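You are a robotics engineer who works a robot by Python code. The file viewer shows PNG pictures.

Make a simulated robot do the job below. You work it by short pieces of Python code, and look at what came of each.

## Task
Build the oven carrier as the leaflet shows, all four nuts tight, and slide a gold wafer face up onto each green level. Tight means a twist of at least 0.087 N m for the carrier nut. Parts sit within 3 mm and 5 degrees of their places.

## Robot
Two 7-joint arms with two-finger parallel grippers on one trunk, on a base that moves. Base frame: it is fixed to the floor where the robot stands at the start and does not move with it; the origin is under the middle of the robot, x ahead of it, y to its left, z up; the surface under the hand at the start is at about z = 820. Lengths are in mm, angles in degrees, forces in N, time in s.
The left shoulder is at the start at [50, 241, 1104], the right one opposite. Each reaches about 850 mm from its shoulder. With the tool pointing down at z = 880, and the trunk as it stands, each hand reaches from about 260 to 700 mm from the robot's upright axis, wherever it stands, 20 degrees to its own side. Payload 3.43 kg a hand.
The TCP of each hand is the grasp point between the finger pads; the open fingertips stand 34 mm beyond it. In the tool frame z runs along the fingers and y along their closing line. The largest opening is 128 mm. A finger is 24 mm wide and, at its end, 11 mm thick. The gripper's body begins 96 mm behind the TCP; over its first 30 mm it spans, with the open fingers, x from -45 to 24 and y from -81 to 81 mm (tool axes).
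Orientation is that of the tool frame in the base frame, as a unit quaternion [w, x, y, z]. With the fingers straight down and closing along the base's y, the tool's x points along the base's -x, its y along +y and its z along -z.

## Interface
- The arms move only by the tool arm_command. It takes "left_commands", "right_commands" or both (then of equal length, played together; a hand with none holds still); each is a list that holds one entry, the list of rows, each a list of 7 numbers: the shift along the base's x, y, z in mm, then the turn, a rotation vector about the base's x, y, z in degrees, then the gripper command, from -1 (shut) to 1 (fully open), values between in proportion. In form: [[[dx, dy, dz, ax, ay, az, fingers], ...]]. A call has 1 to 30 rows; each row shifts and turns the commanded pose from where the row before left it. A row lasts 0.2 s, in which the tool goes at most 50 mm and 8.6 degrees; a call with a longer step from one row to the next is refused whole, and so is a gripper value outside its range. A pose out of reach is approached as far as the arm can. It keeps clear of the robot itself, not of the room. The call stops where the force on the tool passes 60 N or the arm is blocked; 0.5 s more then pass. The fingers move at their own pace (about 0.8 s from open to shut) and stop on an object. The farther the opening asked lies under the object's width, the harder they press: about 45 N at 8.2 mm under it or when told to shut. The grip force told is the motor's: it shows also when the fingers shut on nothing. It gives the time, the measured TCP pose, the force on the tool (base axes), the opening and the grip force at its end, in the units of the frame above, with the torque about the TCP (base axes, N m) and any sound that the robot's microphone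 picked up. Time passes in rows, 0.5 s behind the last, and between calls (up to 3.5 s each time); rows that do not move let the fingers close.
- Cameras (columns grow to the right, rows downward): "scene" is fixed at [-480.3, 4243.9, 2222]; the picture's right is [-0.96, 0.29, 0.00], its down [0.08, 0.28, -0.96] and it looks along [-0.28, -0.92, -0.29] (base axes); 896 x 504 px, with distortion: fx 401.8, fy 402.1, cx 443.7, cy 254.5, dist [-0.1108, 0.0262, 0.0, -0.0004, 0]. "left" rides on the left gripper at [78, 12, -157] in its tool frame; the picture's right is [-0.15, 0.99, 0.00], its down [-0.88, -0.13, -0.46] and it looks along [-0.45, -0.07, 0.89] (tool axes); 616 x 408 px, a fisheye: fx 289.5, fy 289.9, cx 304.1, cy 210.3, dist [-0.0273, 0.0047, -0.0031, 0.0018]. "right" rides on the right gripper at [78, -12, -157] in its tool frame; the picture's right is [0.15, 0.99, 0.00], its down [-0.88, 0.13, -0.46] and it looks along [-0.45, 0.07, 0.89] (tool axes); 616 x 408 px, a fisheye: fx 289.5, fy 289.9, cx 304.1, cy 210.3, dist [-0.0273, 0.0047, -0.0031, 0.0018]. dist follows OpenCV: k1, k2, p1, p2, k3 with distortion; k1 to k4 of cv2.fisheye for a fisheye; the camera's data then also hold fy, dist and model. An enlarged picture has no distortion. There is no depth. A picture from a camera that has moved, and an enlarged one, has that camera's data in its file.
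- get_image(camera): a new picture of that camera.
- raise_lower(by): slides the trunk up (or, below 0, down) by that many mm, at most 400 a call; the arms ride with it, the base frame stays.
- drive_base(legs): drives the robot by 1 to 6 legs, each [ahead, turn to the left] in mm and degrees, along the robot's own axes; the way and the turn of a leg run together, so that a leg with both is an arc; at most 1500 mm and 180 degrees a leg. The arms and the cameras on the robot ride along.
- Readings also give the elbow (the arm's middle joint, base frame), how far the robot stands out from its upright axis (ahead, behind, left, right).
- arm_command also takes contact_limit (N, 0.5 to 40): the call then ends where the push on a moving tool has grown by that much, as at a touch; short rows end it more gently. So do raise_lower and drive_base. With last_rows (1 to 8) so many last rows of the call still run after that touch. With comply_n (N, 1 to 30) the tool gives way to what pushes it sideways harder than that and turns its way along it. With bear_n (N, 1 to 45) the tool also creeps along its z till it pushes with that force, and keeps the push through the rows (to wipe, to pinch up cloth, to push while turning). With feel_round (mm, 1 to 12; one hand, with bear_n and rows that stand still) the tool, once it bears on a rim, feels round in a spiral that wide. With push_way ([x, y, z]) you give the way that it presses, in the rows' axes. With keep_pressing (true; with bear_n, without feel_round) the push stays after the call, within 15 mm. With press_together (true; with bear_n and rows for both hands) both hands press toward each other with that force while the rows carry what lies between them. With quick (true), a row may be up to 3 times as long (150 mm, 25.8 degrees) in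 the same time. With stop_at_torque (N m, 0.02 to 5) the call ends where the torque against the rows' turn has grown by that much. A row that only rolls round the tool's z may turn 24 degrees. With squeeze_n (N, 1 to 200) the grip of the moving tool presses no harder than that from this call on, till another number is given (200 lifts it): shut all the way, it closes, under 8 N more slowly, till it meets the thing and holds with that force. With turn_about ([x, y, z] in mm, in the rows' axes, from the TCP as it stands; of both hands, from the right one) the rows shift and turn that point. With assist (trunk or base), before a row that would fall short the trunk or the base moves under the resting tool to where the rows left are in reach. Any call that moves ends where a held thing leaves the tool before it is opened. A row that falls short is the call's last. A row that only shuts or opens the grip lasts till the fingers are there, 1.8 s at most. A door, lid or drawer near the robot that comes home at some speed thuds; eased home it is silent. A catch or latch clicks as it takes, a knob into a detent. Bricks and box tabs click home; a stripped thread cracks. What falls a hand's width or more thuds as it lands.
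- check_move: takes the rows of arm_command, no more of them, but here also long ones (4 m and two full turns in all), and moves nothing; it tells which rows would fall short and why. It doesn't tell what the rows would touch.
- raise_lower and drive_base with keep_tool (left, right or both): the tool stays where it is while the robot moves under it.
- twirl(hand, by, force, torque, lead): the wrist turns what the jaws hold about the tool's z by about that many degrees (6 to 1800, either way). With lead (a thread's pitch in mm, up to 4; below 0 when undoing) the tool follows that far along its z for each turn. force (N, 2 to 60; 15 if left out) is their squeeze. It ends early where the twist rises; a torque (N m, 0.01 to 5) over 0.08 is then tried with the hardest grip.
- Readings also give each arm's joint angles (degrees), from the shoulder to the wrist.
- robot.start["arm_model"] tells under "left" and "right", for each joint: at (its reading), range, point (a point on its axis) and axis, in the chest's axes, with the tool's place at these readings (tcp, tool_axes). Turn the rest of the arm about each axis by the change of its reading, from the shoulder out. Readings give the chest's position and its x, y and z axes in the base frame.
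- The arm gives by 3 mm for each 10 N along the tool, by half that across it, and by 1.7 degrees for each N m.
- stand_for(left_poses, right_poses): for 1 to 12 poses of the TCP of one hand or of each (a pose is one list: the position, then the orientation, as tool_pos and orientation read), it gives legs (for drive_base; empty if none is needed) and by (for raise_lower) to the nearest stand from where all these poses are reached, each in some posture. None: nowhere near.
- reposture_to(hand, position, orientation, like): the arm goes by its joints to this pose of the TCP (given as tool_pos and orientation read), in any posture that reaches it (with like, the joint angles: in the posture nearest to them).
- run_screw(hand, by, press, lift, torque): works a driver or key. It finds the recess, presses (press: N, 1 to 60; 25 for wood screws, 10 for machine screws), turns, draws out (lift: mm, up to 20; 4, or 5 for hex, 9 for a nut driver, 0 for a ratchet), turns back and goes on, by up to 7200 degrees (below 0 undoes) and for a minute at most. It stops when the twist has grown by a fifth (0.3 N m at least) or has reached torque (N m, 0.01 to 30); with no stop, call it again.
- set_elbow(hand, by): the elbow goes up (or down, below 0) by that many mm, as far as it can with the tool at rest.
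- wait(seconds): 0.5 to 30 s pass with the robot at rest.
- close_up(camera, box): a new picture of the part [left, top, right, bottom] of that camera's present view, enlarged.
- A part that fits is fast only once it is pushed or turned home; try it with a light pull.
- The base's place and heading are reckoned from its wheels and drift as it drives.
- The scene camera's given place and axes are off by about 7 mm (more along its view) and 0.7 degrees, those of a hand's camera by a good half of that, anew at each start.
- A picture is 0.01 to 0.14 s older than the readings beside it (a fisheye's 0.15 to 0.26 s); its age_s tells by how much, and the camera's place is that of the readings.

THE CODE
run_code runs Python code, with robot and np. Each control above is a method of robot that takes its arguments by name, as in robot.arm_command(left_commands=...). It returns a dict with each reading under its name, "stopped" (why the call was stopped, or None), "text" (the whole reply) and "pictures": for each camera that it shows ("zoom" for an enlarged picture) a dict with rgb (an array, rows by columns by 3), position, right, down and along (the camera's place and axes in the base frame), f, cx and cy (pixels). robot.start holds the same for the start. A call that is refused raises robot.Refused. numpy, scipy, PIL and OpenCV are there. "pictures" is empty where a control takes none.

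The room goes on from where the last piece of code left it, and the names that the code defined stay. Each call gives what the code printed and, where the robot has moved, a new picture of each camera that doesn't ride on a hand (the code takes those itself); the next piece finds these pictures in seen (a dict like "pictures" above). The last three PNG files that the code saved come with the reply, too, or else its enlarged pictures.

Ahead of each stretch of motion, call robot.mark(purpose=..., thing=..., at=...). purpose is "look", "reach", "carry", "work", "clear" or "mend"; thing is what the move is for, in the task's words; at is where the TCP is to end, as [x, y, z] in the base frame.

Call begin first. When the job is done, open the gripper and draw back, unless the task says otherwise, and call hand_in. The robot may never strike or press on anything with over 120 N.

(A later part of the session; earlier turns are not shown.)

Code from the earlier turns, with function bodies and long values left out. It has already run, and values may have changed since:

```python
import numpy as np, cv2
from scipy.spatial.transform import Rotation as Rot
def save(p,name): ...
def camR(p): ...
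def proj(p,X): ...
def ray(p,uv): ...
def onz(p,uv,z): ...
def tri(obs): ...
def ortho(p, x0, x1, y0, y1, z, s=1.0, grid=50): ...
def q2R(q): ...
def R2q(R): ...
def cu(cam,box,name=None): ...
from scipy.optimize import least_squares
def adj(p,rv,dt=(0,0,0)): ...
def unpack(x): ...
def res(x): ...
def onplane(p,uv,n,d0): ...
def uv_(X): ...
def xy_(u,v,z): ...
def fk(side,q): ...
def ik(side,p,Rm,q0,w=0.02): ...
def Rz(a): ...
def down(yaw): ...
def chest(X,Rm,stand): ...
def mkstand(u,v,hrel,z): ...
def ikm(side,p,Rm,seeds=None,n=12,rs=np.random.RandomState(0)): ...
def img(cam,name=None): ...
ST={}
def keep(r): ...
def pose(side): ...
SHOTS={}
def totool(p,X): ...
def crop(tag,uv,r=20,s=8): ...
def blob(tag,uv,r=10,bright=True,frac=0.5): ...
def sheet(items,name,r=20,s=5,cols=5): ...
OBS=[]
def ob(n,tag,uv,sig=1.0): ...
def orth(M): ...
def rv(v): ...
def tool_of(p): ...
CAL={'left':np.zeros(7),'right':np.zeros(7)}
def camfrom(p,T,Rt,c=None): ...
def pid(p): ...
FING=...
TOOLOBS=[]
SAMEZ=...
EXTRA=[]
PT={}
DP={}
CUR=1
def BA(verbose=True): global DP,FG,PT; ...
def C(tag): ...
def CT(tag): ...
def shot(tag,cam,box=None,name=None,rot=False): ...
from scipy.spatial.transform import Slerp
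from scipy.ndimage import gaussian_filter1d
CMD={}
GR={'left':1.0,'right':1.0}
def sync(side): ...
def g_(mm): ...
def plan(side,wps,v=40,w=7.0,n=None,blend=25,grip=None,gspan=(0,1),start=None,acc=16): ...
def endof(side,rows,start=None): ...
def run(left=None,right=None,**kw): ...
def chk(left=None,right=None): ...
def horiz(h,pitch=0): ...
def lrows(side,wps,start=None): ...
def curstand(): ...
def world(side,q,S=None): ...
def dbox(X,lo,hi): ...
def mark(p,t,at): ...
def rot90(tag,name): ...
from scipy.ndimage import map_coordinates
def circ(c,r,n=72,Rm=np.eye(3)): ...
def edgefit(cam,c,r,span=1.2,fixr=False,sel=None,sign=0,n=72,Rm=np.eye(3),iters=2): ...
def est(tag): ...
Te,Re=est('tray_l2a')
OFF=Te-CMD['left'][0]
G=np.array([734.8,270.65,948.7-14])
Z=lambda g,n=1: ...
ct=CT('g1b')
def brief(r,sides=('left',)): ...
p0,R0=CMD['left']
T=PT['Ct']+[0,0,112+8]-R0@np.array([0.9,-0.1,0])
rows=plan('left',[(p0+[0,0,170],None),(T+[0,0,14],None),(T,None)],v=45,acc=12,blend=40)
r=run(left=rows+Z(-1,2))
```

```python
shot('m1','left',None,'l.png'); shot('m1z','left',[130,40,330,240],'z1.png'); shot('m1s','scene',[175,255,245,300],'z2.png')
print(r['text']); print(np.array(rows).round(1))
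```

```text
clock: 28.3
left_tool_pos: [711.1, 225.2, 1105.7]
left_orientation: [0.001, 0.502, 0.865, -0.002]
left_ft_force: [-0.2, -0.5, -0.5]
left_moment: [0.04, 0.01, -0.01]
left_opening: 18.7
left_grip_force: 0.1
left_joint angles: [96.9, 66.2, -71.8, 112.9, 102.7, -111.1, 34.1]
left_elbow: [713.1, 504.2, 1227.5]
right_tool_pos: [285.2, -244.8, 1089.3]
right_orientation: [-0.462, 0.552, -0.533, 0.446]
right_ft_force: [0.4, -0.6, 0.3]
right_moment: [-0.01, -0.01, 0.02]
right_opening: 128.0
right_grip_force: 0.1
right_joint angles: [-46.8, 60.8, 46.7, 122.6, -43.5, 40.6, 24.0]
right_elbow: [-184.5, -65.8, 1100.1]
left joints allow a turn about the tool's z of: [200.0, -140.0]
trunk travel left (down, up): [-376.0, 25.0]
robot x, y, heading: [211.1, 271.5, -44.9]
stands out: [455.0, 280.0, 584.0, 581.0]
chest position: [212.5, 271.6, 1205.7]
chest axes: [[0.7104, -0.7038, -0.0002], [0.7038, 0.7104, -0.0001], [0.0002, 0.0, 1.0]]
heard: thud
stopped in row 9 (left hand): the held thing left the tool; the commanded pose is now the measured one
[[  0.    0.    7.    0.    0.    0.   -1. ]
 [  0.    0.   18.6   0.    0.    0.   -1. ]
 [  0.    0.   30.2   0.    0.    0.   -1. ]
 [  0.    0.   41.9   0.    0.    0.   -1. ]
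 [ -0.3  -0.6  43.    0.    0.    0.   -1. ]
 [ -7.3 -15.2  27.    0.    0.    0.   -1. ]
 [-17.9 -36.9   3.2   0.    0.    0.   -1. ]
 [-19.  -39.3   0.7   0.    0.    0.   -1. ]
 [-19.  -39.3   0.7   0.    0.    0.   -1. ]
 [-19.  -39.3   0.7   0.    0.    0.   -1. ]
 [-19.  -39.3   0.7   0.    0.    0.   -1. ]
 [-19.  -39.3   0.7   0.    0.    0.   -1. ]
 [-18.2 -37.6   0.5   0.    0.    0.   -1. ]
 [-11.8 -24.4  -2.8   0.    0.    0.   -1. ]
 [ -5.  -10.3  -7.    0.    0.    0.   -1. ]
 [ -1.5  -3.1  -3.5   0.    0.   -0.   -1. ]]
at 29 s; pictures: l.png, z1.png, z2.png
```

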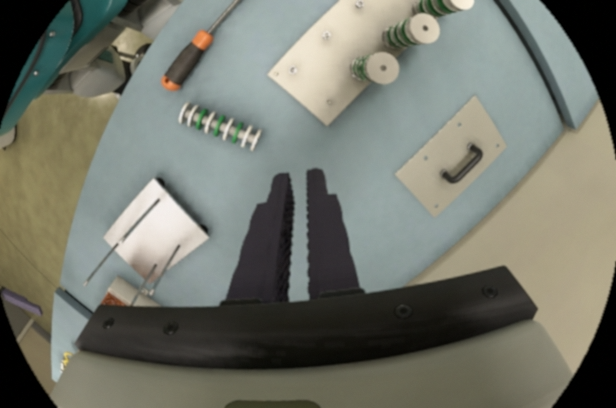

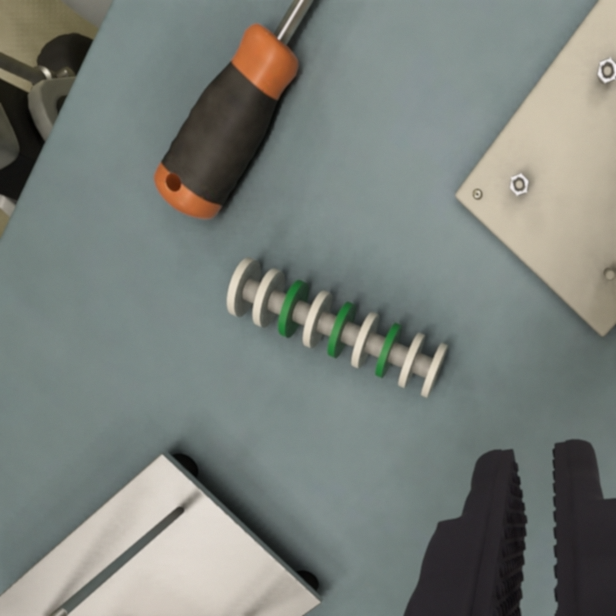

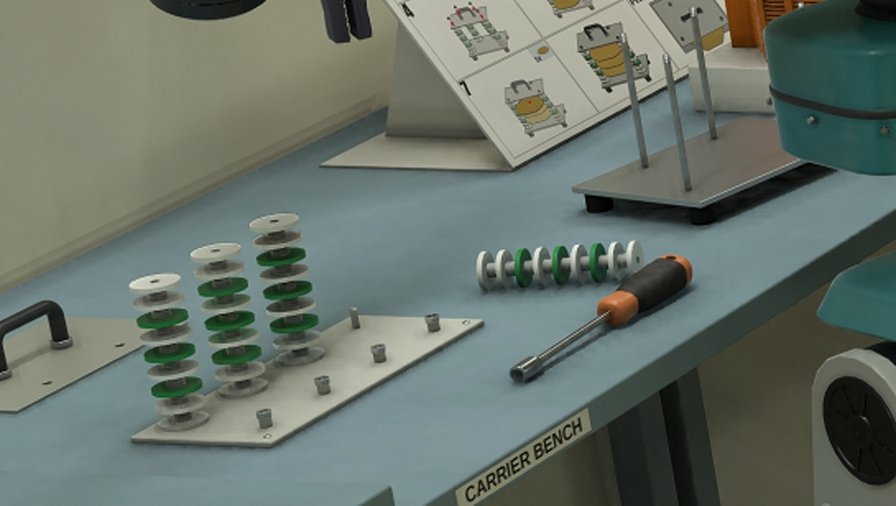

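```python
shot('m2','left',[172,80,272,170],'z1.png'); shot('m2r','right',[315,262,375,322],'z2.png'); 
p=shot('m2s','scene',[203,268,233,285],'z3.png')
c=C('m1z'); E2=onz(c,(238,285),837.5); E1=onz(c,(438,372),837.5); print(E1,E2,np.linalg.norm(E1-E2),np.degrees(np.arctan2(*(E1-E2)[[1,0]])))
print(onz(c,(185,200),836),onz(c,(268,55),836))
```

```text
[657.629 177.75  837.5  ] [532.321 183.526 837.5  ] 125.44151684265562 -2.6391865958214202
[496.488 217.618 836.   ] [527.545 301.624 836.   ]
at 29 s; pictures: z1.png, z2.png, z3.png
```

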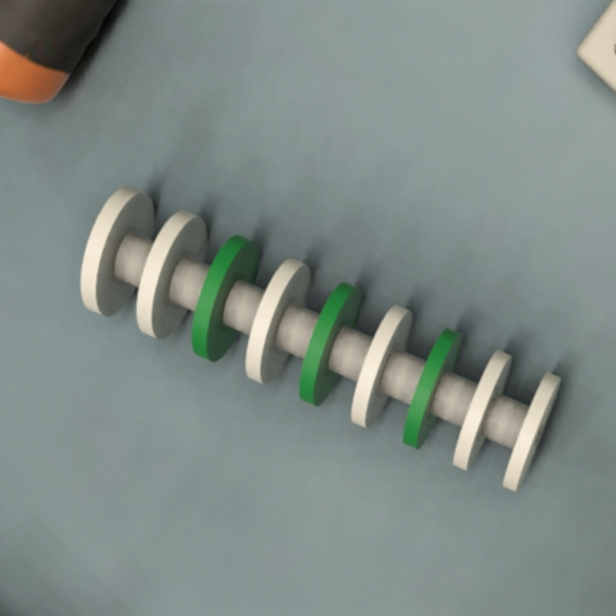

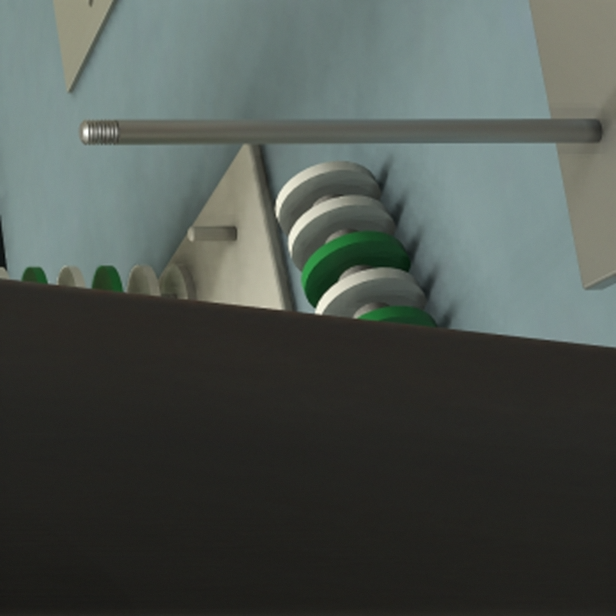

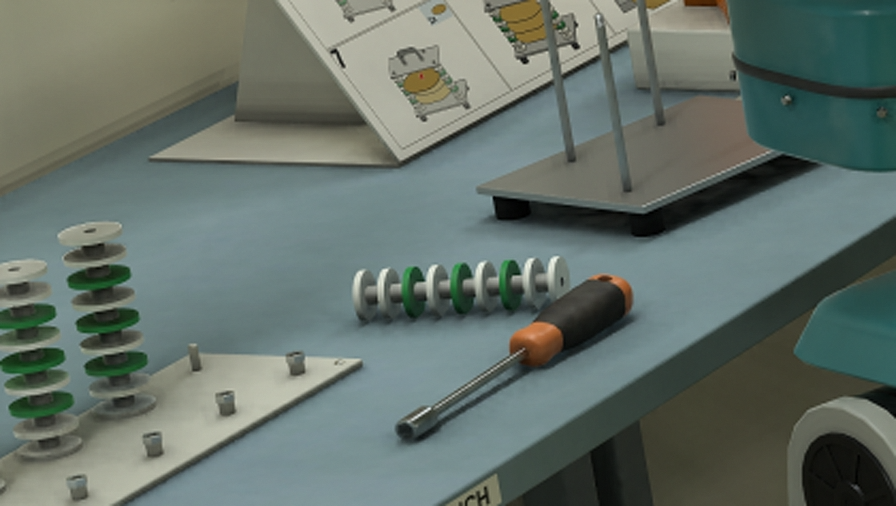

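```python
c=C('m2'); ZT=820.0
a=(E1-E2)/np.linalg.norm(E1-E2); nrm=np.array([-a[1],a[0],0])
im=ortho(c,520,670,150,210,ZT+35,6,grid=10); save(np.ascontiguousarray(np.rot90(im,-1)),'z1.png')
# flange rim facing the camera
mid=(E1+E2)/2; w=c['position']-mid; w-=a*(w@a); w/=np.linalg.norm(w)
ts=np.arange(-70,70,0.05); X=mid+ts[:,None]*a+17.5*w; uvs=proj(c,X)
v=np.stack([map_coordinates(c['rgb'][...,k].astype(float),[uvs[:,1],uvs[:,0]],order=1) for k in range(3)],1)
g=np.linalg.norm(gaussian_filter1d(v,4,axis=0,order=1),axis=1)
from scipy.signal import find_peaks
pk,_=find_peaks(g,height=0.5,distance=10); print([(round(ts[k],2),round(g[k],1)) for k in pk])
```

```text
[(np.float64(-61.15), np.float64(11.5)), (np.float64(-57.05), np.float64(12.6)), (np.float64(-55.6), np.float64(1.3)), (np.float64(-54.45), np.float64(1.8)), (np.float64(-53.55), np.float64(7.2)), (np.float64(-52.4), np.float64(1.5)), (np.float64(-51.6), np.float64(0.9)), (np.float64(-50.35), np.float64(1.1)), (np.float64(-47.55), np.float64(1.1)), (np.float64(-46.25), np.float64(7.1)), (np.float64(-42.15), np.float64(13.0)), (np.float64(-39.95), np.float64(1.8)), (np.float64(-39.0), np.float64(7.5)), (np.float64(-37.05), np.float64(0.8)), (np.float64(-36.05), np.float64(1.2)), (np.float64(-33.25), np.float64(1.1)), (np.float64(-31.25), np.float64(7.5)), (np.float64(-27.25), np.float64(4.3)), (np.float64(-25.4), np.float64(1.1)), (np.float64(-24.5), np.float64(9.2)), (np.float64(-23.15), np.float64(1.3)), (np.float64(-22.5), np.float64(1.1)), (np.float64(-21.7), np.float64(1.2)), (np.float64(-19.0), np.float64(0.6)), (np.float64(-17.95), np.float64(0.7)), (np.float64(-16.4), np.float64(7.1)), (np.float64(-12.35), np.float64(13.3)), (np.float64(-10.85), np.float64(2.1)), (np.float64(-9.9), np.float64(6.3)), (np.float64(-7.85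), np.float64(0.9)), (np.float64(-7.15), np.float64(1.2)), (np.float64(-5.0), np.float64(0.7)), (np.float64(-4.45), np.float64(0.5)), (np.float64(-2.95), np.float64(1.0)), (np.float64(-1.4), np.float64(7.0)), (np.float64(2.55), np.float64(4.0)), (np.float64(3.7), np.float64(1.4)), (np.float64(4.6), np.float64(7.3)), (np.float64(7.3), np.float64(1.2)), (np.float64(10.15), np.float64(0.7)), (np.float64(13.4), np.float64(6.4)), (np.float64(17.45), np.float64(11.9)), (np.float64(19.25), np.float64(4.5)), (np.float64(22.15), np.float64(1.0)), (np.float64(24.55), np.float64(0.9)), (np.float64(25.1), np.float64(1.0)), (np.float64(28.4), np.float64(7.2)), (np.float64(32.5), np.float64(3.2)), (np.float64(33.7), np.float64(5.4)), (np.float64(37.15), np.float64(1.2)), (np.float64(39.3), np.float64(0.7)), (np.float64(40.15), np.float64(0.6)), (np.float64(43.2), np.float64(6.3)), (np.float64(47.3), np.float64(12.8)), (np.float64(49.2), np.float64(3.1)), (np.float64(54.05), np.float64(0.9)), (np.float64(56.4), np.float64(0.8)), (np.float64(58.1), np.float64(7.3)), (np.float64(62.25), np.float64(11.0)), (np.float64(63.85), np.float64(4.1)), (np.float64(65.75), np.float64(1.9)), (np.float64(66.45), np.float64(1.7))]
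at 29 s; pictures: z1.png
```

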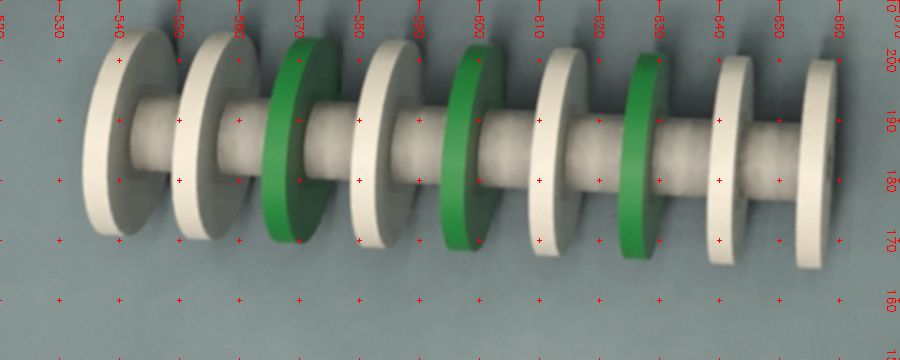

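```python
shot('m3','left',[345,35,420,110],'z1.png')
c=C('car_r2'); X=np.array([[734.8,270.65,z] for z in (820,823,827,838,842,853,857,868,872,948.7)]); 
w=c['position']-X[0]; w[2]=0; w/=np.linalg.norm(w)
zz=np.arange(815,955,0.1); X=np.array([734.8,270.65,0])+17.5*w+zz[:,None]*[0,0,1]; uvs=proj(c,X)
v=np.stack([map_coordinates(c['rgb'][...,k].astype(float),[uvs[:,1],uvs[:,0]],order=1) for k in range(3)],1)
g=np.linalg.norm(gaussian_filter1d(v,3,axis=0,order=1),axis=1); pk,_=find_peaks(g,height=1.5,distance=8); print([(round(zz[k],1),round(g[k],1)) for k in pk])
im=c['rgb'].copy()
for z in range(820,950,10): 
    u=proj(c,np.array([734.8,270.65,z])+17.5*w); cv2.drawMarker(im,(int(u[0]),int(u[1])),(255,0,0),0,5,1)
save(cv2.resize(im[490:616,0:250],None,fx=4,fy=4,interpolation=cv2.INTER_CUBIC),'z2.png')
S=curstand(); qL=np.array(ST['left_joint angles'])
def frame(z,x): z=np.array(z,float); z/=np.linalg.norm(z); x=np.array(x,float); x-=z*(x@z); x/=np.linalg.norm(x); return np.stack([x,np.cross(z,x),z],1)
def hd(h): return np.array([np.cos(np.radians(h)),np.sin(np.radians(h)),0])
DN=np.array([0,0,-1.])
for tilt in (30,40,50):
    t=np.radians(tilt); Rp=frame(np.sin(t)*a+np.cos(t)*DN,-DN); Tp=E2+a*25-Rp[:,2]*22
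    print('tilt',tilt,Tp.round(0))
    for q,e,mg in ikm('left',*chest(Tp,Rp,S),seeds=[qL,np.array([40,60,-40,110,60,-60,60.])])[:2]: print('   pick',q.round(0),round(e,1),round(mg),fk('left',q)[2][3].round(0),fk('left',q)[2][5].round(0))
    for rod,h in (('Ct',-100),('Ct',-75),('Dt',-70),('Dt',-100)):
        Rq=frame(np.sin(t)*DN+np.cos(t)*hd(h),DN)
        for dz in (110,-32):
            Tq=PT[rod]+[0,0,dz]-Rq[:,2]*22
            q,e,mg=ikm('left',*chest(Tq,Rq,S),seeds=[np.array([40,60,-40,110,60,-60,60.])])[0]; print('   ',rod,h,dz,q.round(0),round(e,1),round(mg),fk('left',q)[2][3].round(0),fk('left',q)[2][5].round(0))
```

```text
[(np.float64(816.0), np.float64(3.1)), (np.float64(818.9), np.float64(8.0)), (np.float64(821.7), np.float64(1.5)), (np.float64(826.0), np.float64(7.5)), (np.float64(829.8), np.float64(4.7)), (np.float64(831.4), np.float64(3.1)), (np.float64(833.6), np.float64(3.5)), (np.float64(840.8), np.float64(10.9)), (np.float64(846.2), np.float64(3.6)), (np.float64(855.9), np.float64(2.5)), (np.float64(861.2), np.float64(1.7)), (np.float64(862.1), np.float64(1.6)), (np.float64(863.5), np.float64(2.4)), (np.float64(870.8), np.float64(14.2)), (np.float64(875.4), np.float64(3.7)), (np.float64(877.9), np.float64(3.9)), (np.float64(885.9), np.float64(2.5)), (np.float64(891.8), np.float64(1.6)), (np.float64(893.3), np.float64(1.6)), (np.float64(900.8), np.float64(12.1)), (np.float64(905.3), np.float64(3.3)), (np.float64(907.7), np.float64(4.9)), (np.float64(915.7), np.float64(2.8)), (np.float64(919.6), np.float64(2.1)), (np.float64(921.5), np.float64(1.7)), (np.float64(930.8), np.float64(12.6)), (np.float64(933.9), np.float64(28.5))]
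tilt 30 [546. 183. 857.]
   pick [  91.   19. -128.  137.   55.  -94.  -12.] 0.0 7 [349. 325.  -8.] [ 213.   94. -145.]
    Ct -100 110 [ 65.  51. -59. 126.  67. -50.  18.] 0.0 18 [242. 473. -79.] [361. 211.  10.]
    Ct -100 -32 [ 34.  46. -51. 120.  52. -41.   4.] 0.0 24 [ 189.  453. -180.] [ 361.  211. -132.]
    Ct -75 110 [ 81.  43. -79. 136.  35. -71.  68.] 0.0 8 [288. 437. -33.] [295. 140.  10.]
    Ct -75 -32 [ 31.  36. -58. 130.   8. -64.  45.] 0.0 14 [ 195.  411. -216.] [ 295.  140. -132.]
    Dt -70 110 [  74.   28.  -65.  144.   41. -105.   72.] 41.7 0 [324. 369. -72.] [229. 108.  42.]
    Dt -70 -32 [ -0.  26. -46. 144. -12. -71.  31.] 9.0 0 [  63.  362. -286.] [ 196.  137. -138.]
    Dt -100 110 [ 39.  50. -31. 144.  66. -66.  18.] 6.6 0 [ 194.  472. -149.] [276. 233.  13.]
    Dt -100 -32 [ 21.  58. -48. 138.  39. -39.  16.] 0.0 6 [ 126.  495. -162.] [ 267.  231. -132.]
tilt 40 [543. 183. 854.]
   pick [  92.    4. -134.  134.   58.  -98.    0.] 0.0 10 [361. 249.  -4.] [ 185.   70. -171.]
    Ct -100 110 [ 79.  48. -68. 122.  76. -58.  20.] 0.0 22 [269. 459. -35.] [375. 190.  47.]
    Ct -100 -32 [ 49.  45. -61. 119.  56. -51.  12.] 0.0 25 [ 231.  450. -142.] [375. 190. -95.]
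    Ct -75 110 [ 94.  40. -84. 130.  53. -71.  66.] 0.0 14 [299. 426.  19.] [317. 127.  47.]
    Ct -75 -32 [ 55.  39. -74. 128.  24. -70.  56.] 0.0 16 [ 263.  419. -140.] [317. 127. -95.]
    Dt -70 110 [ 98.  36. -80. 144.  59. -88.  83.] 16.1 0 [308. 409.  38.] [232. 119.  60.]
    Dt -70 -32 [ 18.  26. -52. 144.   3. -91.  39.] 6.3 0 [ 152.  365. -266.] [221. 127. -96.]
    Dt -100 110 [ 80.  59. -67. 142.  74. -59.  32.] 0.0 2 [225. 497. -22.] [282. 210.  47.]
    Dt -100 -32 [ 40.  56. -60. 139.  45. -53.  22.] 0.0 5 [ 178.  488. -138.] [282. 210. -95.]
tilt 50 [540. 183. 852.]
   pick [  88.   -6. -138.  129.   61. -106.    8.] 0.0 9 [356. 195. -26.] [ 162.   48. -202.]
    Ct -100 110 [ 90.  43. -75. 115.  84. -65.  20.] 0.0 29 [291. 437.   7.] [393. 164.  79.]
    Ct -100 -32 [ 64.  42. -72. 116.  62. -60.  16.] 0.0 28 [ 270.  436. -101.] [393. 164. -63.]
    Ct -75 110 [102.  36. -86. 122.  69. -72.  61.] 0.0 22 [306. 408.  54.] [345. 111.  79.]
    Ct -75 -32 [ 72.  36. -84. 123.  42. -72.  59.] 0.0 21 [300. 408. -79.] [345. 111. -63.]
    Dt -70 110 [113.  38. -91. 141.  72. -77.  83.] 0.0 3 [288. 415.  99.] [245. 118.  79.]
    Dt -70 -32 [ 78.  37. -95. 142.  34. -83.  82.] 0.0 2 [302. 413. -58.] [245. 118. -63.]
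    Dt -100 110 [ 94.  52. -75. 135.  84. -66.  32.] 0.0 9 [254. 474.  19.] [300. 183.  79.]
    Dt -100 -32 [ 59.  52. -72. 136.  54. -62.  28.] 0.0 8 [230. 474. -99.] [300. 183. -63.]
at 29 s; pictures: z1.png, z2.png
```

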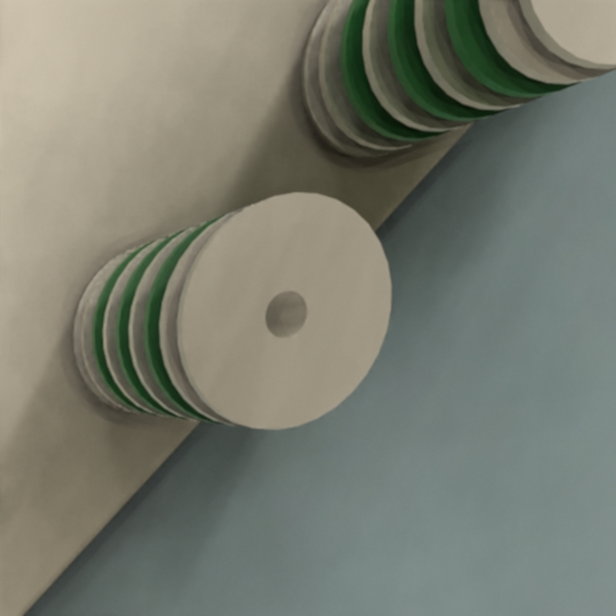

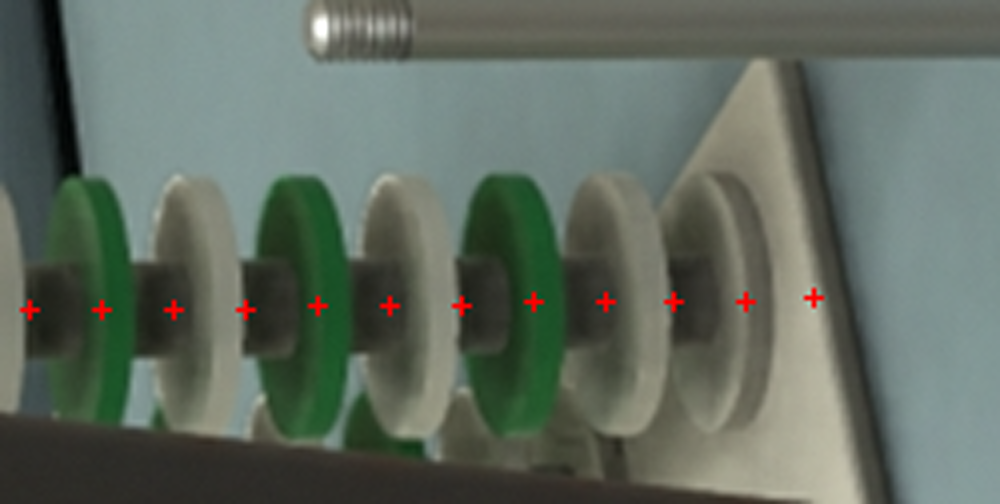

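```python
sync('left'); GR['left']=g_(10)
E2=mid+a*(-61.3); E1=mid+a*62.4
t=np.radians(20); Rp=frame(np.sin(t)*a+np.cos(t)*DN,-DN)
SG=24.0  # sleeve axis crosses tool z this far beyond the TCP
Tp=E2+a*39.5-Rp[:,2]*SG; pre=Tp-Rp[:,2]*60
print(Tp,pre, 'lowest finger corner',(Tp+Rp@np.array([-12,0,34]))[2])
Rq=frame(np.sin(t)*DN+np.cos(t)*hd(-108),DN); Tq=PT['Ct']+[0,0,84.5+8]-Rq[:,2]*SG
rows1=plan('left',[(np.array([600,190,1010.]),Slerp([0,1],Rot.from_matrix([CMD['left'][1],Rp]))(0.8).as_matrix()),(pre,Rp)],v=40,w=8,grip=g_(56),gspan=(0,0.3),blend=50); print(len(rows1)); chk(left=rows1)
sl=Slerp([0,1],Rot.from_matrix([Rp,Rq])); print(np.degrees(Rot.from_matrix(Rq@Rp.T).magnitude()))
chk(left=lrows('left',[(np.array([600,190,1010.]),Slerp([0,1],Rot.from_matrix([CMD['left'][1],Rp]))(0.8).as_matrix()),(pre,Rp),(Tp,Rp),(Tp+[15,0,90],Rp),(np.array([620,120,1070.]),sl(0.6).as_matrix()),(Tq+[0,0,10],Rq),(Tq+[0,0,-140],Rq)]))
```

```text
[564.999 182.02  860.053] [544.499 182.965 916.434] lowest finger corner 823.998832072233
18
every row is in reach
111.56470093747654
every row is in reach
at 29 s; pictures: scene
```

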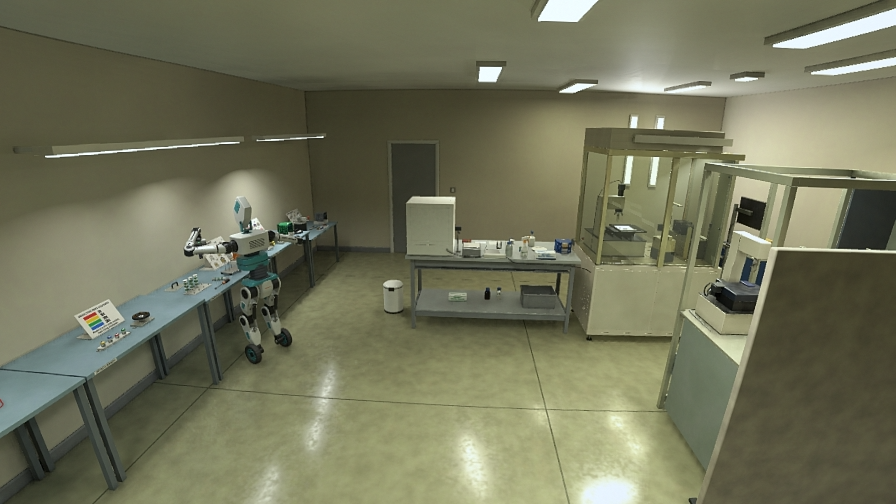

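```python
mark('mend','fallen spacer column 1',Tp)
r=run(left=rows1,squeeze_n=200)
shot('m4','left',None,'l.png'); shot('m4z','left',[215,50,395,230],'z1.png')
```

```text
left t 32.9 pos [543.7 184.5 916.4] err [-0.8  1.5 -0. ] [-0.11 -0.28 -0.06] F [1.1, -0.2, -0.2] M [-0.01, 0.02, 0.01] open 56.4 gf 0.0 q [88.4, 35.0, -105.2, 143.0, 66.4, -99.2, -28.7]
at 33 s; pictures: scene, l.png, z1.png
```

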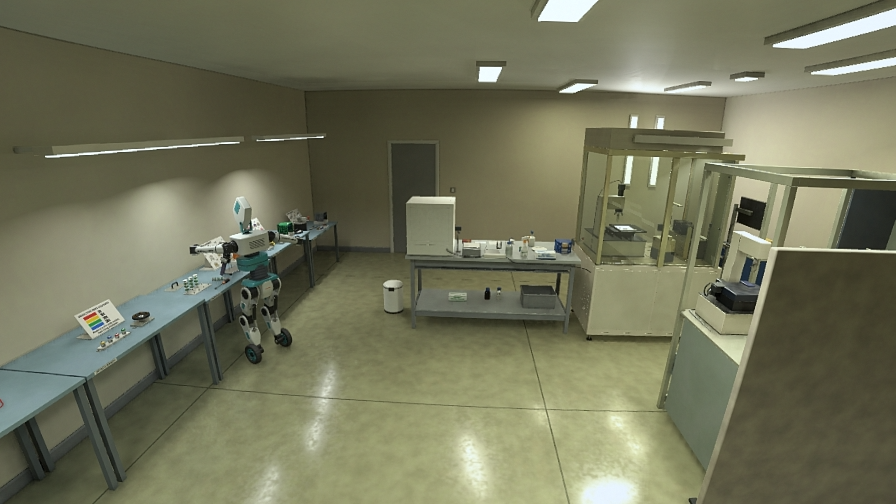

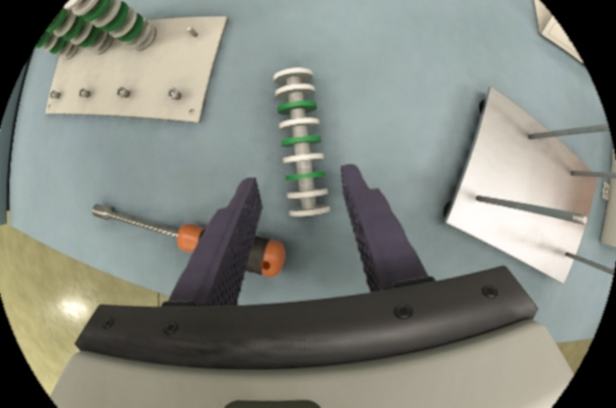

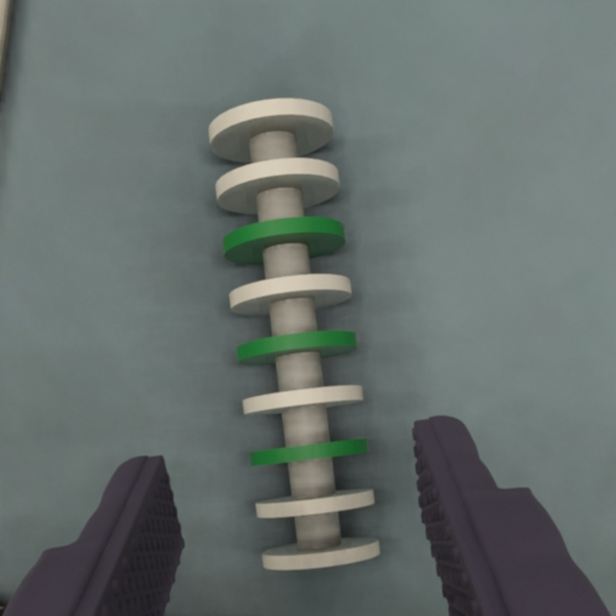

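```python
def basis(ax):
    ax=np.array(ax,float); ax/=np.linalg.norm(ax); e=np.array([0,1,0.]) if abs(ax[1])<0.9 else np.array([1.,0,0]); e1=np.cross(e,ax); e1/=np.linalg.norm(e1); return np.stack([e1,np.cross(ax,e1),ax],1)
def vis_sleeve(Xl,o):
    # Xl, o in sleeve frame (z from 0 to 124); visible if the way to the camera misses every flange and the hub
    d=o-Xl; ok=np.ones(len(Xl),bool); L=np.linalg.norm(d,axis=1); d=d/L[:,None]
    for s_ in np.r_[0.15,0.4,np.arange(1,140,0.7)]:
        Y=Xl+d*s_; rr=np.hypot(Y[:,0],Y[:,1]); zin=(Y[:,2]>0)&(Y[:,2]<124)
        ok&=~(zin&(((rr<17.48)&(np.mod(Y[:,2],15)<3.99)&(np.mod(Y[:,2],15)>0.01))|(rr<6.5)))
    return ok
def search(cam,X,Tn,w):
    im=cam['rgb'].astype(float); uv=proj(cam,X); tt=proj(cam,X+0.05*Tn)-uv; tt/=np.linalg.norm(tt,axis=1)[:,None]+1e-12; nn=np.stack([-tt[:,1],tt[:,0]],1)
    ds=np.arange(-w-2,w+2.01,0.25); P=uv[:,None,:]+nn[:,None,:]*ds[None,:,None]
    v=np.stack([map_coordinates(im[...,k],[P[...,1],P[...,0]],order=1,mode='nearest') for k in range(3)],-1)
    g=np.linalg.norm(gaussian_filter1d(v,3,axis=1,order=1),axis=2)*4; g[:,:8]=0; g[:,-8:]=0
    k=(g*np.exp(-0.5*(ds/(w*0.9))**2)).argmax(1); gm=g[np.arange(len(k)),k]
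    H,W=im.shape[:2]; ok=(gm>3)&(k>8)&(k<len(ds)-9)&(g[np.arange(len(k)),np.minimum(k+1,len(ds)-1)]<=gm*1.08)&(g[np.arange(len(k)),k-1]<=gm*1.08)&(uv[:,0]>3)&(uv[:,0]<W-4)&(uv[:,1]>3)&(uv[:,1]<H-4)
    return uv+nn*ds[k][:,None],nn,ok,gm
def fit_sleeve(cams,bot,ax,ws=(7,4,2.5,2),mask=None,prior=None,show=None):
    """bot: centre of the bottom face, ax: up along the column"""
    bot=np.array(bot,float); B=basis(ax); an=np.linspace(0,2*np.pi,60,endpoint=False)
    Xl=np.array([[17.5*np.cos(t_),17.5*np.sin(t_),z] for i in range(9) for z in (15*i,15*i+4) for t_ in an]); Tl=np.stack([-Xl[:,1],Xl[:,0],0*Xl[:,0]],1)/17.5
    for w in ws:
        D=[]
        for cam in cams:
            v=vis_sleeve(Xl,B.T@(cam['position']-bot)); X=bot+Xl[v]@B.T
            q,nn,ok,gm=search(cam,X,Tl[v]@B.T,w)
            if mask is not None: ok&=mask(cam,X)
            D.append((cam,Xl[v][ok],q[ok],nn[ok],np.minimum(gm[ok]/12,1)))
        def f(x):
            Bx=B@rv([x[3],x[4],0]); b=bot+x[:3]; r_=[((proj(cam,b+Xv@Bx.T)-q)*nn).sum(1)*wt for cam,Xv,q,nn,wt in D]
            if prior: r_.append(np.atleast_1d(prior(b,Bx[:,2])))
            return np.concatenate(r_)
        s=least_squares(f,np.zeros(5),loss='cauchy',f_scale=max(0.5,w/4)); bot=bot+s.x[:3]; B=B@rv([s.x[3],s.x[4],0])
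    if show:
        ims=[]
        for cam,Xv,q,nn,wt in D:
            im=cam['rgb'].copy()
            for u in proj(cam,bot+Xv@B.T): cv2.circle(im,(int(round(u[0])),int(round(u[1]))),0,(255,0,0),-1)
            ims.append(im)
        save(np.hstack(ims),show)
    return bot,B[:,2],float(np.median(np.abs(s.fun))),len(s.fun)
c=C('m4z'); b0=onz(c,(271,122),837.5); t0=onz(c,(321,558),837.5); ax=(t0-b0)/np.linalg.norm(t0-b0)
b,ax,e,n=fit_sleeve([c],(b0+t0)/2-62*ax,ax,ws=(10,7,4,2.5,2),show='z1.png'); print(b,ax,b+124*ax,e,n,E1,E2); print(est('m4z')[0]-CMD['left'][0])
```

```text
[655.376 175.837 832.296] [-0.998  0.061 -0.002] [531.61  183.437 832.093] 0.23218853799165584 693 [657.309 177.765 837.5  ] [533.74  183.461 837.5  ]
[0.071 1.31  0.349]
at 33 s; pictures: z1.png
```

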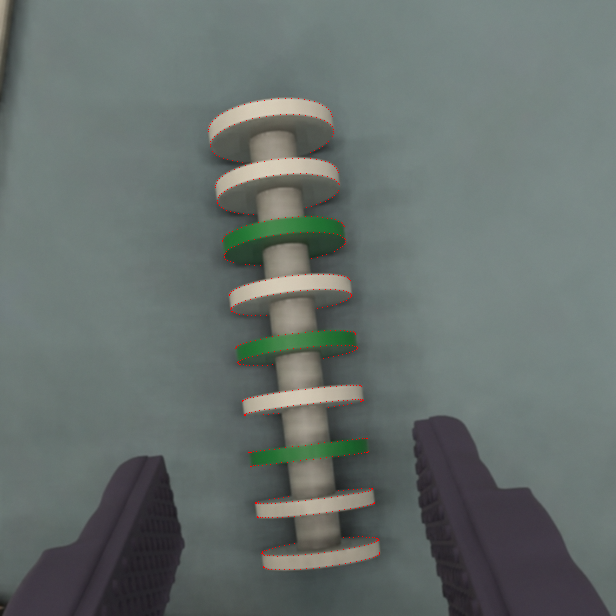

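```python
def overlay(tag,names_=None,cam=None):
    c=cam or C(tag); im=c['rgb'].copy()
    for n,X in PT.items():
        if names_ and n not in names_: continue
        if (X-c['position'])@c['along']<10: continue
        u=proj(c,X)
        if 0<u[0]<im.shape[1] and 0<u[1]<im.shape[0]:
            cv2.drawMarker(im,(int(round(u[0])),int(round(u[1]))),(255,0,0),0,7,1); cv2.putText(im,n,(int(u[0])+5,int(u[1])-5),0,0.4,(255,0,0),1); print(tag,n,u.round(1),end='; ')
    print(); return im
shot('m4a','left',[110,10,240,140]); shot('m4b','left',[440,80,600,240])
save(overlay('m4a'),'z1.png'); save(overlay('m4b'),'z2.png')
print(fit_sleeve([C('m2')],E1,-a,ws=(5,4,2.5,2),show='z3.png'))
```

```text
m4a n1 [381.7 452.4]; m4a n2 [171.8 417.2]; m4a t1 [480.6 554.7]; m4a t4 [522.  182.1]; 
m4b Dt [462.  569.1]; m4b c2 [508.5 508.7]; m4b c3 [268.9 413. ]; m4b c4 [190.7 576.7]; 
(array([656.714, 176.902, 834.273]), array([-0.999,  0.048,  0.004]), 0.21123927954180158, 717)
at 33 s; pictures: z1.png, z2.png, z3.png
```

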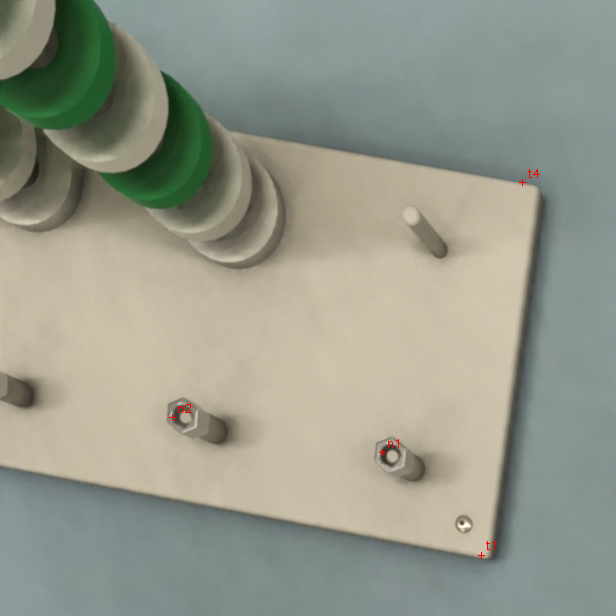

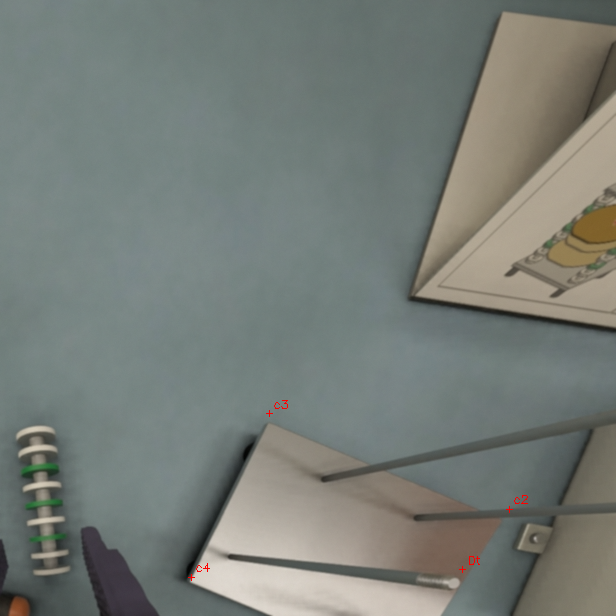

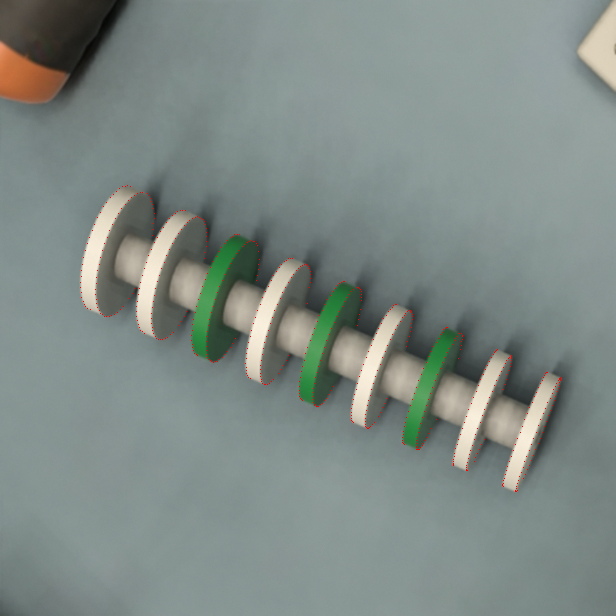

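```python
n0=len(OBS)
for tag,d in {'m4a':dict(n1=(391,455),n2=(183.5,415.5),t1=(491,560),t4=(541,186)),'m4b':dict(Dt=(455,583),c3=(269,423),c4=(189,578),c2=(503,519),Df=(231,557),Cf=(324,478),Bf=(417,518)),
  'car_r0':dict(Af=(228,147),Bf=(176.5,347),Cf=(307.5,451),Df=(490.5,377)),'car_r1':dict(Af=(108,265),Bf=(201.5,432),Cf=(362.5,419),Df=(447.5,236.5))}.items():
    for n,uv in d.items(): ob(n,tag,uv,1.5)
SAMEZ[1]+=['Af','Bf','Cf','Df']
EXTRA.append(lambda X:np.concatenate([(X[k+'t']-X[k+'f'])[:2]/0.15 for k in 'ABCD']))
EXTRA.append(lambda X:(X['s1'][2]-X['t1'][2]-124)/1.0)
sheet([(t,uv) for n,t,uv,sg in OBS[n0:]],'z1.png',r=16,s=3,cols=10)
import inspect
POSESIG=np.array([1.5,1.5,1.5,.2,.2,.2])
def BA(verbose=True):
    global PT,DP,FG
    nm=sorted({o[0] for o in OBS}); pids=sorted({pid(SHOTS[o[1]]) for o in OBS}); stands=sorted({SHOTS[o[1]]['stand'] for o in OBS}-{CUR})
    base={t:tool_of(SHOTS[t]) for t in {o[1] for o in OBS}}
    X0=[]
    for n in nm:
        if n in PT: X0.append(PT[n]); continue
        oo=[(SHOTS[t],uv) for m,t,uv,sg in OBS if m==n]
        X0.append(tri(oo)[0] if len({pid(p) for p,uv in oo})>1 else onz(oo[0][0],oo[0][1],850))
    n1=16; n2=n1+3*len(stands); n3=n2+6*len(pids)
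    x0=np.r_[CAL['left'],CAL['right'],65,11.7,np.zeros(n2-n1),np.concatenate([DP.get(k,np.zeros(6)) for k in pids]),np.ravel(X0)]
    bytag={}
    for i,o in enumerate(OBS): bytag.setdefault(o[1],[]).append(i)
    pix={t:pids.index(pid(SHOTS[t])) for t in bytag}
    def cams(x):
        cal={'left':x[:7],'right':x[7:14]}; out={}
        for t in bytag:
            p=SHOTS[t]; T,Rt=base[t]; d=x[n2+6*pix[t]:][:6]
            T=T+d[:3]; Rt=rv(d[3:])@Rt
            if p['stand']!=CUR:
                s_=x[n1+3*stands.index(p['stand']):][:3]; M=Rz(s_[2]); T=M@T+[s_[0],s_[1],0]; Rt=M@Rt
            out[t]=camfrom(p,T,Rt,cal[p['cam']])
        return cal,out
    def f(x,rep=False):
        cal,cs=cams(x); X=dict(zip(nm,x[n3:].reshape(-1,3))); r=[]
        for t,ii in bytag.items():
            e=(proj(cs[t],np.array([X[OBS[i][0]] for i in ii]))-np.array([OBS[i][2] for i in ii]))
            if rep: print(t,{OBS[i][0]:ee.round(1).tolist() for i,ee in zip(ii,e) if np.hypot(*ee)>1.5*OBS[i][3]},np.sqrt((e**2).mean()).round(2),end='; ')
            r+=list((e/np.array([OBS[i][3] for i in ii])[:,None]).ravel())
        for t,uv,sx,sy in FING:
            p=SHOTS[t]; e=proj(camfrom(p,np.zeros(3),np.eye(3),cal[p['cam']]),np.array([sx*x[15],sy*x[14],34.]))-uv; r+=list(e/2.5)
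        for t,uv,Xt,sg in TOOLOBS:
            p=SHOTS[t]; e=proj(camfrom(p,np.zeros(3),np.eye(3),cal[p['cam']]),np.array(Xt,float))-uv; r+=list(e/sg)
        for c in cal.values(): r+=list(c[:3]/0.3)+list(c[3:6]/np.array([3,3,4.5]))+[c[6]/0.002]
        r+=[(x[14]-65)/0.8,(x[15]-11.7)/0.4]
        r+=list((x[n1:n2].reshape(-1,3)/[20,20,2]).ravel())+list((x[n2:n3].reshape(-1,6)/POSESIG).ravel())
        for g in SAMEZ:
            g=[k for k in g if k in X]; r+=[(X[k][2]-X[g[0]][2])/0.2 for k in g[1:]]
        for e in EXTRA: r+=list(np.atleast_1d(e(X)))
        return np.array(r)
    s=least_squares(f,x0,loss='soft_l1',f_scale=2,x_scale='jac',max_nfev=25); x=s.x
    CAL['left']=x[:7].copy(); CAL['right']=x[7:14].copy(); FG=x[14:16]
    PT=dict(zip(nm,x[n3:].reshape(-1,3))); DP={k:x[n2+6*i:][:6] for i,k in enumerate(pids)}
    cov=np.linalg.pinv(s.jac.T@s.jac); sd=np.sqrt(np.diag(cov))
    if verbose:
        f(x,True); print('\nCAL',CAL,'\nsd',sd[:14],'fing',FG,'stands',x[n1:n2],'rms',np.sqrt(np.mean(s.fun**2)))
        for k in pids: print(k[0],np.array(k[1:]),DP[k].round(2))
        print('; '.join(n+' '+str(PT[n].round(1)) for n in nm))
BA()
```

```text
car_r0 {} 0.6; car_r1 {} 0.41; car_l1 {} 0.58; car_l0 {'Bt': [-0.0, 1.3]} 0.63; tray_l1 {} 0.4; tray_r0 {'t1': [3.1, -0.2]} 1.15; tray_r1 {'t4': [-0.6, 2.2]} 0.72; plate_r1 {'pA': [-1.0, -1.3]} 0.49; s1_l1 {} 0.06; tray_l2a {} 0.29; tray_l2b {} 0.12; plate_l2 {} 0.38; car_r2 {'c3': [0.7, 2.1]} 0.63; m4a {} 0.76; m4b {'c4': [0.9, 3.3]} 1.11; 
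CAL {'left': array([ 0.072, -0.073, -0.233, -2.778,  1.251,  7.976,  0.   ]), 'right': array([ 0.048,  0.046,  0.102,  4.579, -1.284, -4.351, -0.   ])} 
sd [0.116 0.13  0.102 0.702 0.49  1.361 0.002 0.113 0.124 0.098 0.758 0.507 1.465 0.002] fing [64.852 11.631] stands [ 5.535 -3.82   0.575] rms 0.5678693982504611
left [ 268.7  285.9 1237.9] [-0.48  0.96  0.98 -0.08 -0.07 -0.05]
left [ 563.6  171.6 1091.5] [ 2.23  1.    1.41 -0.07  0.02  0.8 ]
left [ 603.7  287.5 1337.3] [-0.45 -1.55 -1.27  0.07  0.05 -0.19]
left [ 707.4  345.6 1195.8] [ 0.01 -0.84 -1.59 -0.03  0.09  0.26]
right [ 135.7 -328.5 1127.3] [-0.53  0.66  0.63  0.02 -0.02 -0.03]
right [ 353.9 -107.4 1294.1] [ 0.52 -0.98 -0.02  0.02 -0.08  0.03]
right [ 389.5  -53.5 1394.4] [-0.91  0.63 -0.23  0.    0.02 -0.08]
Af [ 436.7 -113.2  845.1]; At [ 436.7 -113.2  977.5]; Bf [ 531.6 -124.6  845.1]; Bt [ 531.6 -124.6  977.4]; Cf [576.  -53.2 845.1]; Ct [575.9 -53.2 977.5]; Df [523.4  26.7 845.1]; Dt [523.4  26.7 977.6]; c1 [ 396.7 -114.4  845.1]; c2 [ 518.5 -189.8  845.1]; c3 [628.8 -12.8 845.1]; c4 [506.6  63.4 845. ]; hA [1041.9  339.1  822.1]; hB [946.8 331.6 822.1]; hC [917.6 253.1 822.1]; hD [984.8 185.2 822.1]; n1 [668.8 294.3 839.2]; n2 [693.  359.9 839.2]; n3 [717.1 425.  839.2]; n4 [741.2 490.6 839.2]; pA [1064.6  349.3  822.2]; pB [950.1 391.7 822.1]; pC [880.4 205.2 822.1]; pD [995.3 162.5 822.1]; s1 [734.1 270.3 949.4]; s2 [758.2 335.7 949.4]; s3 [782.5 401.1 949.4]; s4 [806.7 466.6 949.4]; t1 [635.5 275.4 824. ]; t2 [729.7 527.4 824. ]; t4 [747.3 234.1 824. ]
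at 33 s; pictures: z1.png
```

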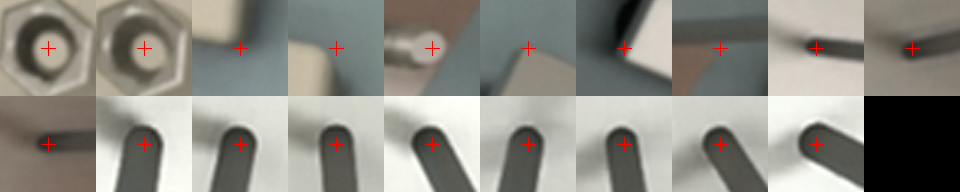

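```python
def pnp(tag,obs,sig=(1.5,0.25),verbose=True):
    """pose correction of one shot from known points; obs: list of (tag,name or xyz,uv)"""
    p=SHOTS[tag]; T,Rt=tool_of(p)
    def f(d):
        r_=[proj(camfrom(SHOTS[t],T+d[:3],rv(d[3:])@Rt),PT[n] if isinstance(n,str) else n)-uv for t,n,uv in obs]
        return np.r_[np.concatenate(r_)/0.7,d[:3]/sig[0],d[3:]/sig[1]]
    s=least_squares(f,np.zeros(6),loss='soft_l1'); DP[pid(p)]=s.x
    if verbose: print('pnp',tag,s.x.round(2),'res',(s.fun[:-6]*0.7).round(1))
    return s.x
shot('m5r','right',[300,185,405,290],'z1.png'); shot('m5r2','right',[315,250,375,310],'z2.png')
save(overlay('m5r'),'z1.png')
```

```text
m5r At [277.8 322.9]; m5r Bf [584.9 124.4]; m5r Bt [190.1 102.9]; m5r Cf [464.5 235.2]; m5r Ct [115.2 222.5]; m5r Df [460.6 500.9]; m5r Dt [106.9 502.5]; m5r c3 [383.1 246.9]; m5r c4 [450.7 609.3]; m5r hA [ 85.  333.1]; m5r hB [115.  408.1]; m5r hC [146.5 341.7]; m5r hD [141.9 197.3]; m5r pA [ 76.6 325.9]; m5r pB [ 98.8 471.9]; m5r pC [175.6 315.9]; m5r pD [144.6 159.6]; m5r t4 [223. 503.];
at 33 s; pictures: z2.png, z1.png
```

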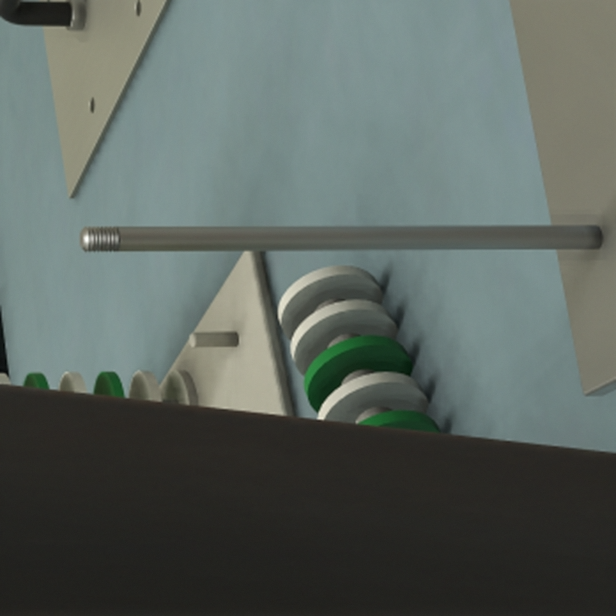

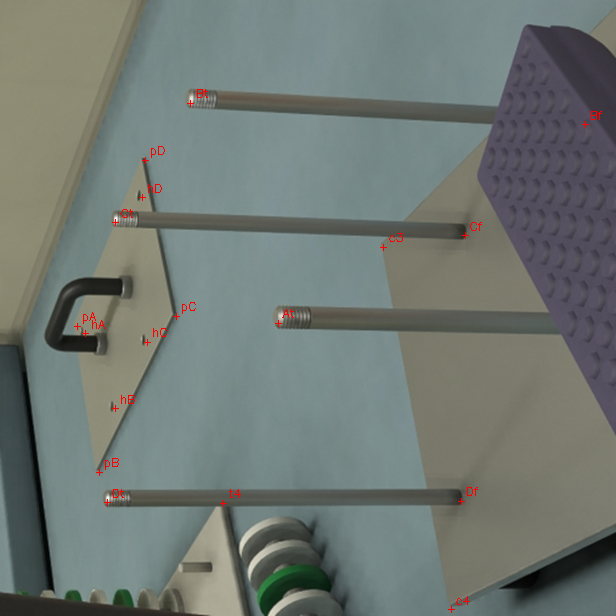

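```python
pnp('m5r',[('m5r','Bt',(191.5,99)),('m5r','Ct',(116.7,219)),('m5r','At',(279.7,316.7)),('m5r','Dt',(108.7,497.7)),('m5r','c3',(382,242)),('m5r','c4',(450.5,604.5)),('m5r','pD',(144,158)),('m5r','pC',(175,314)),('m5r','pB',(99,470))])
cl=C('m4z'); b,ax,e,n=fit_sleeve([cl],b+[2,1.5,1.4],[-0.999,0.047,0],ws=(10,7,4,2.5,2)); print(b,ax,e,n)
cr=C('m5r2')
for dz in (0,3.5):
    im=cr['rgb'].copy(); B=basis(ax)
    for i in range(4):
        for z in (15*i,15*i+4):
            for u in proj(cr,circ(b+[0,0,dz]+ax*z,17.5,60,B)): cv2.circle(im,(int(round(u[0])),int(round(u[1]))),0,(255,0,0),-1)
    save(cv2.resize(im[230:450,240:460],None,fx=3,fy=3,interpolation=cv2.INTER_CUBIC),f'z{int(dz>0)+1}.png')
```

```text
pnp m5r [-2.06  0.42  1.39  0.    0.1  -0.04] res [-0.1 -0.1 -0.3 -0.2 -0.1  0.2 -0.2  0.1  0.9  1.5  0.4 -0.5 -0.   0.   0.2 -0.2 -0.5 -0. ]
[657.712 178.256 834.662] [-0.999  0.047 -0.001] 0.22943797636157132 694
at 33 s; pictures: z1.png, z2.png
```

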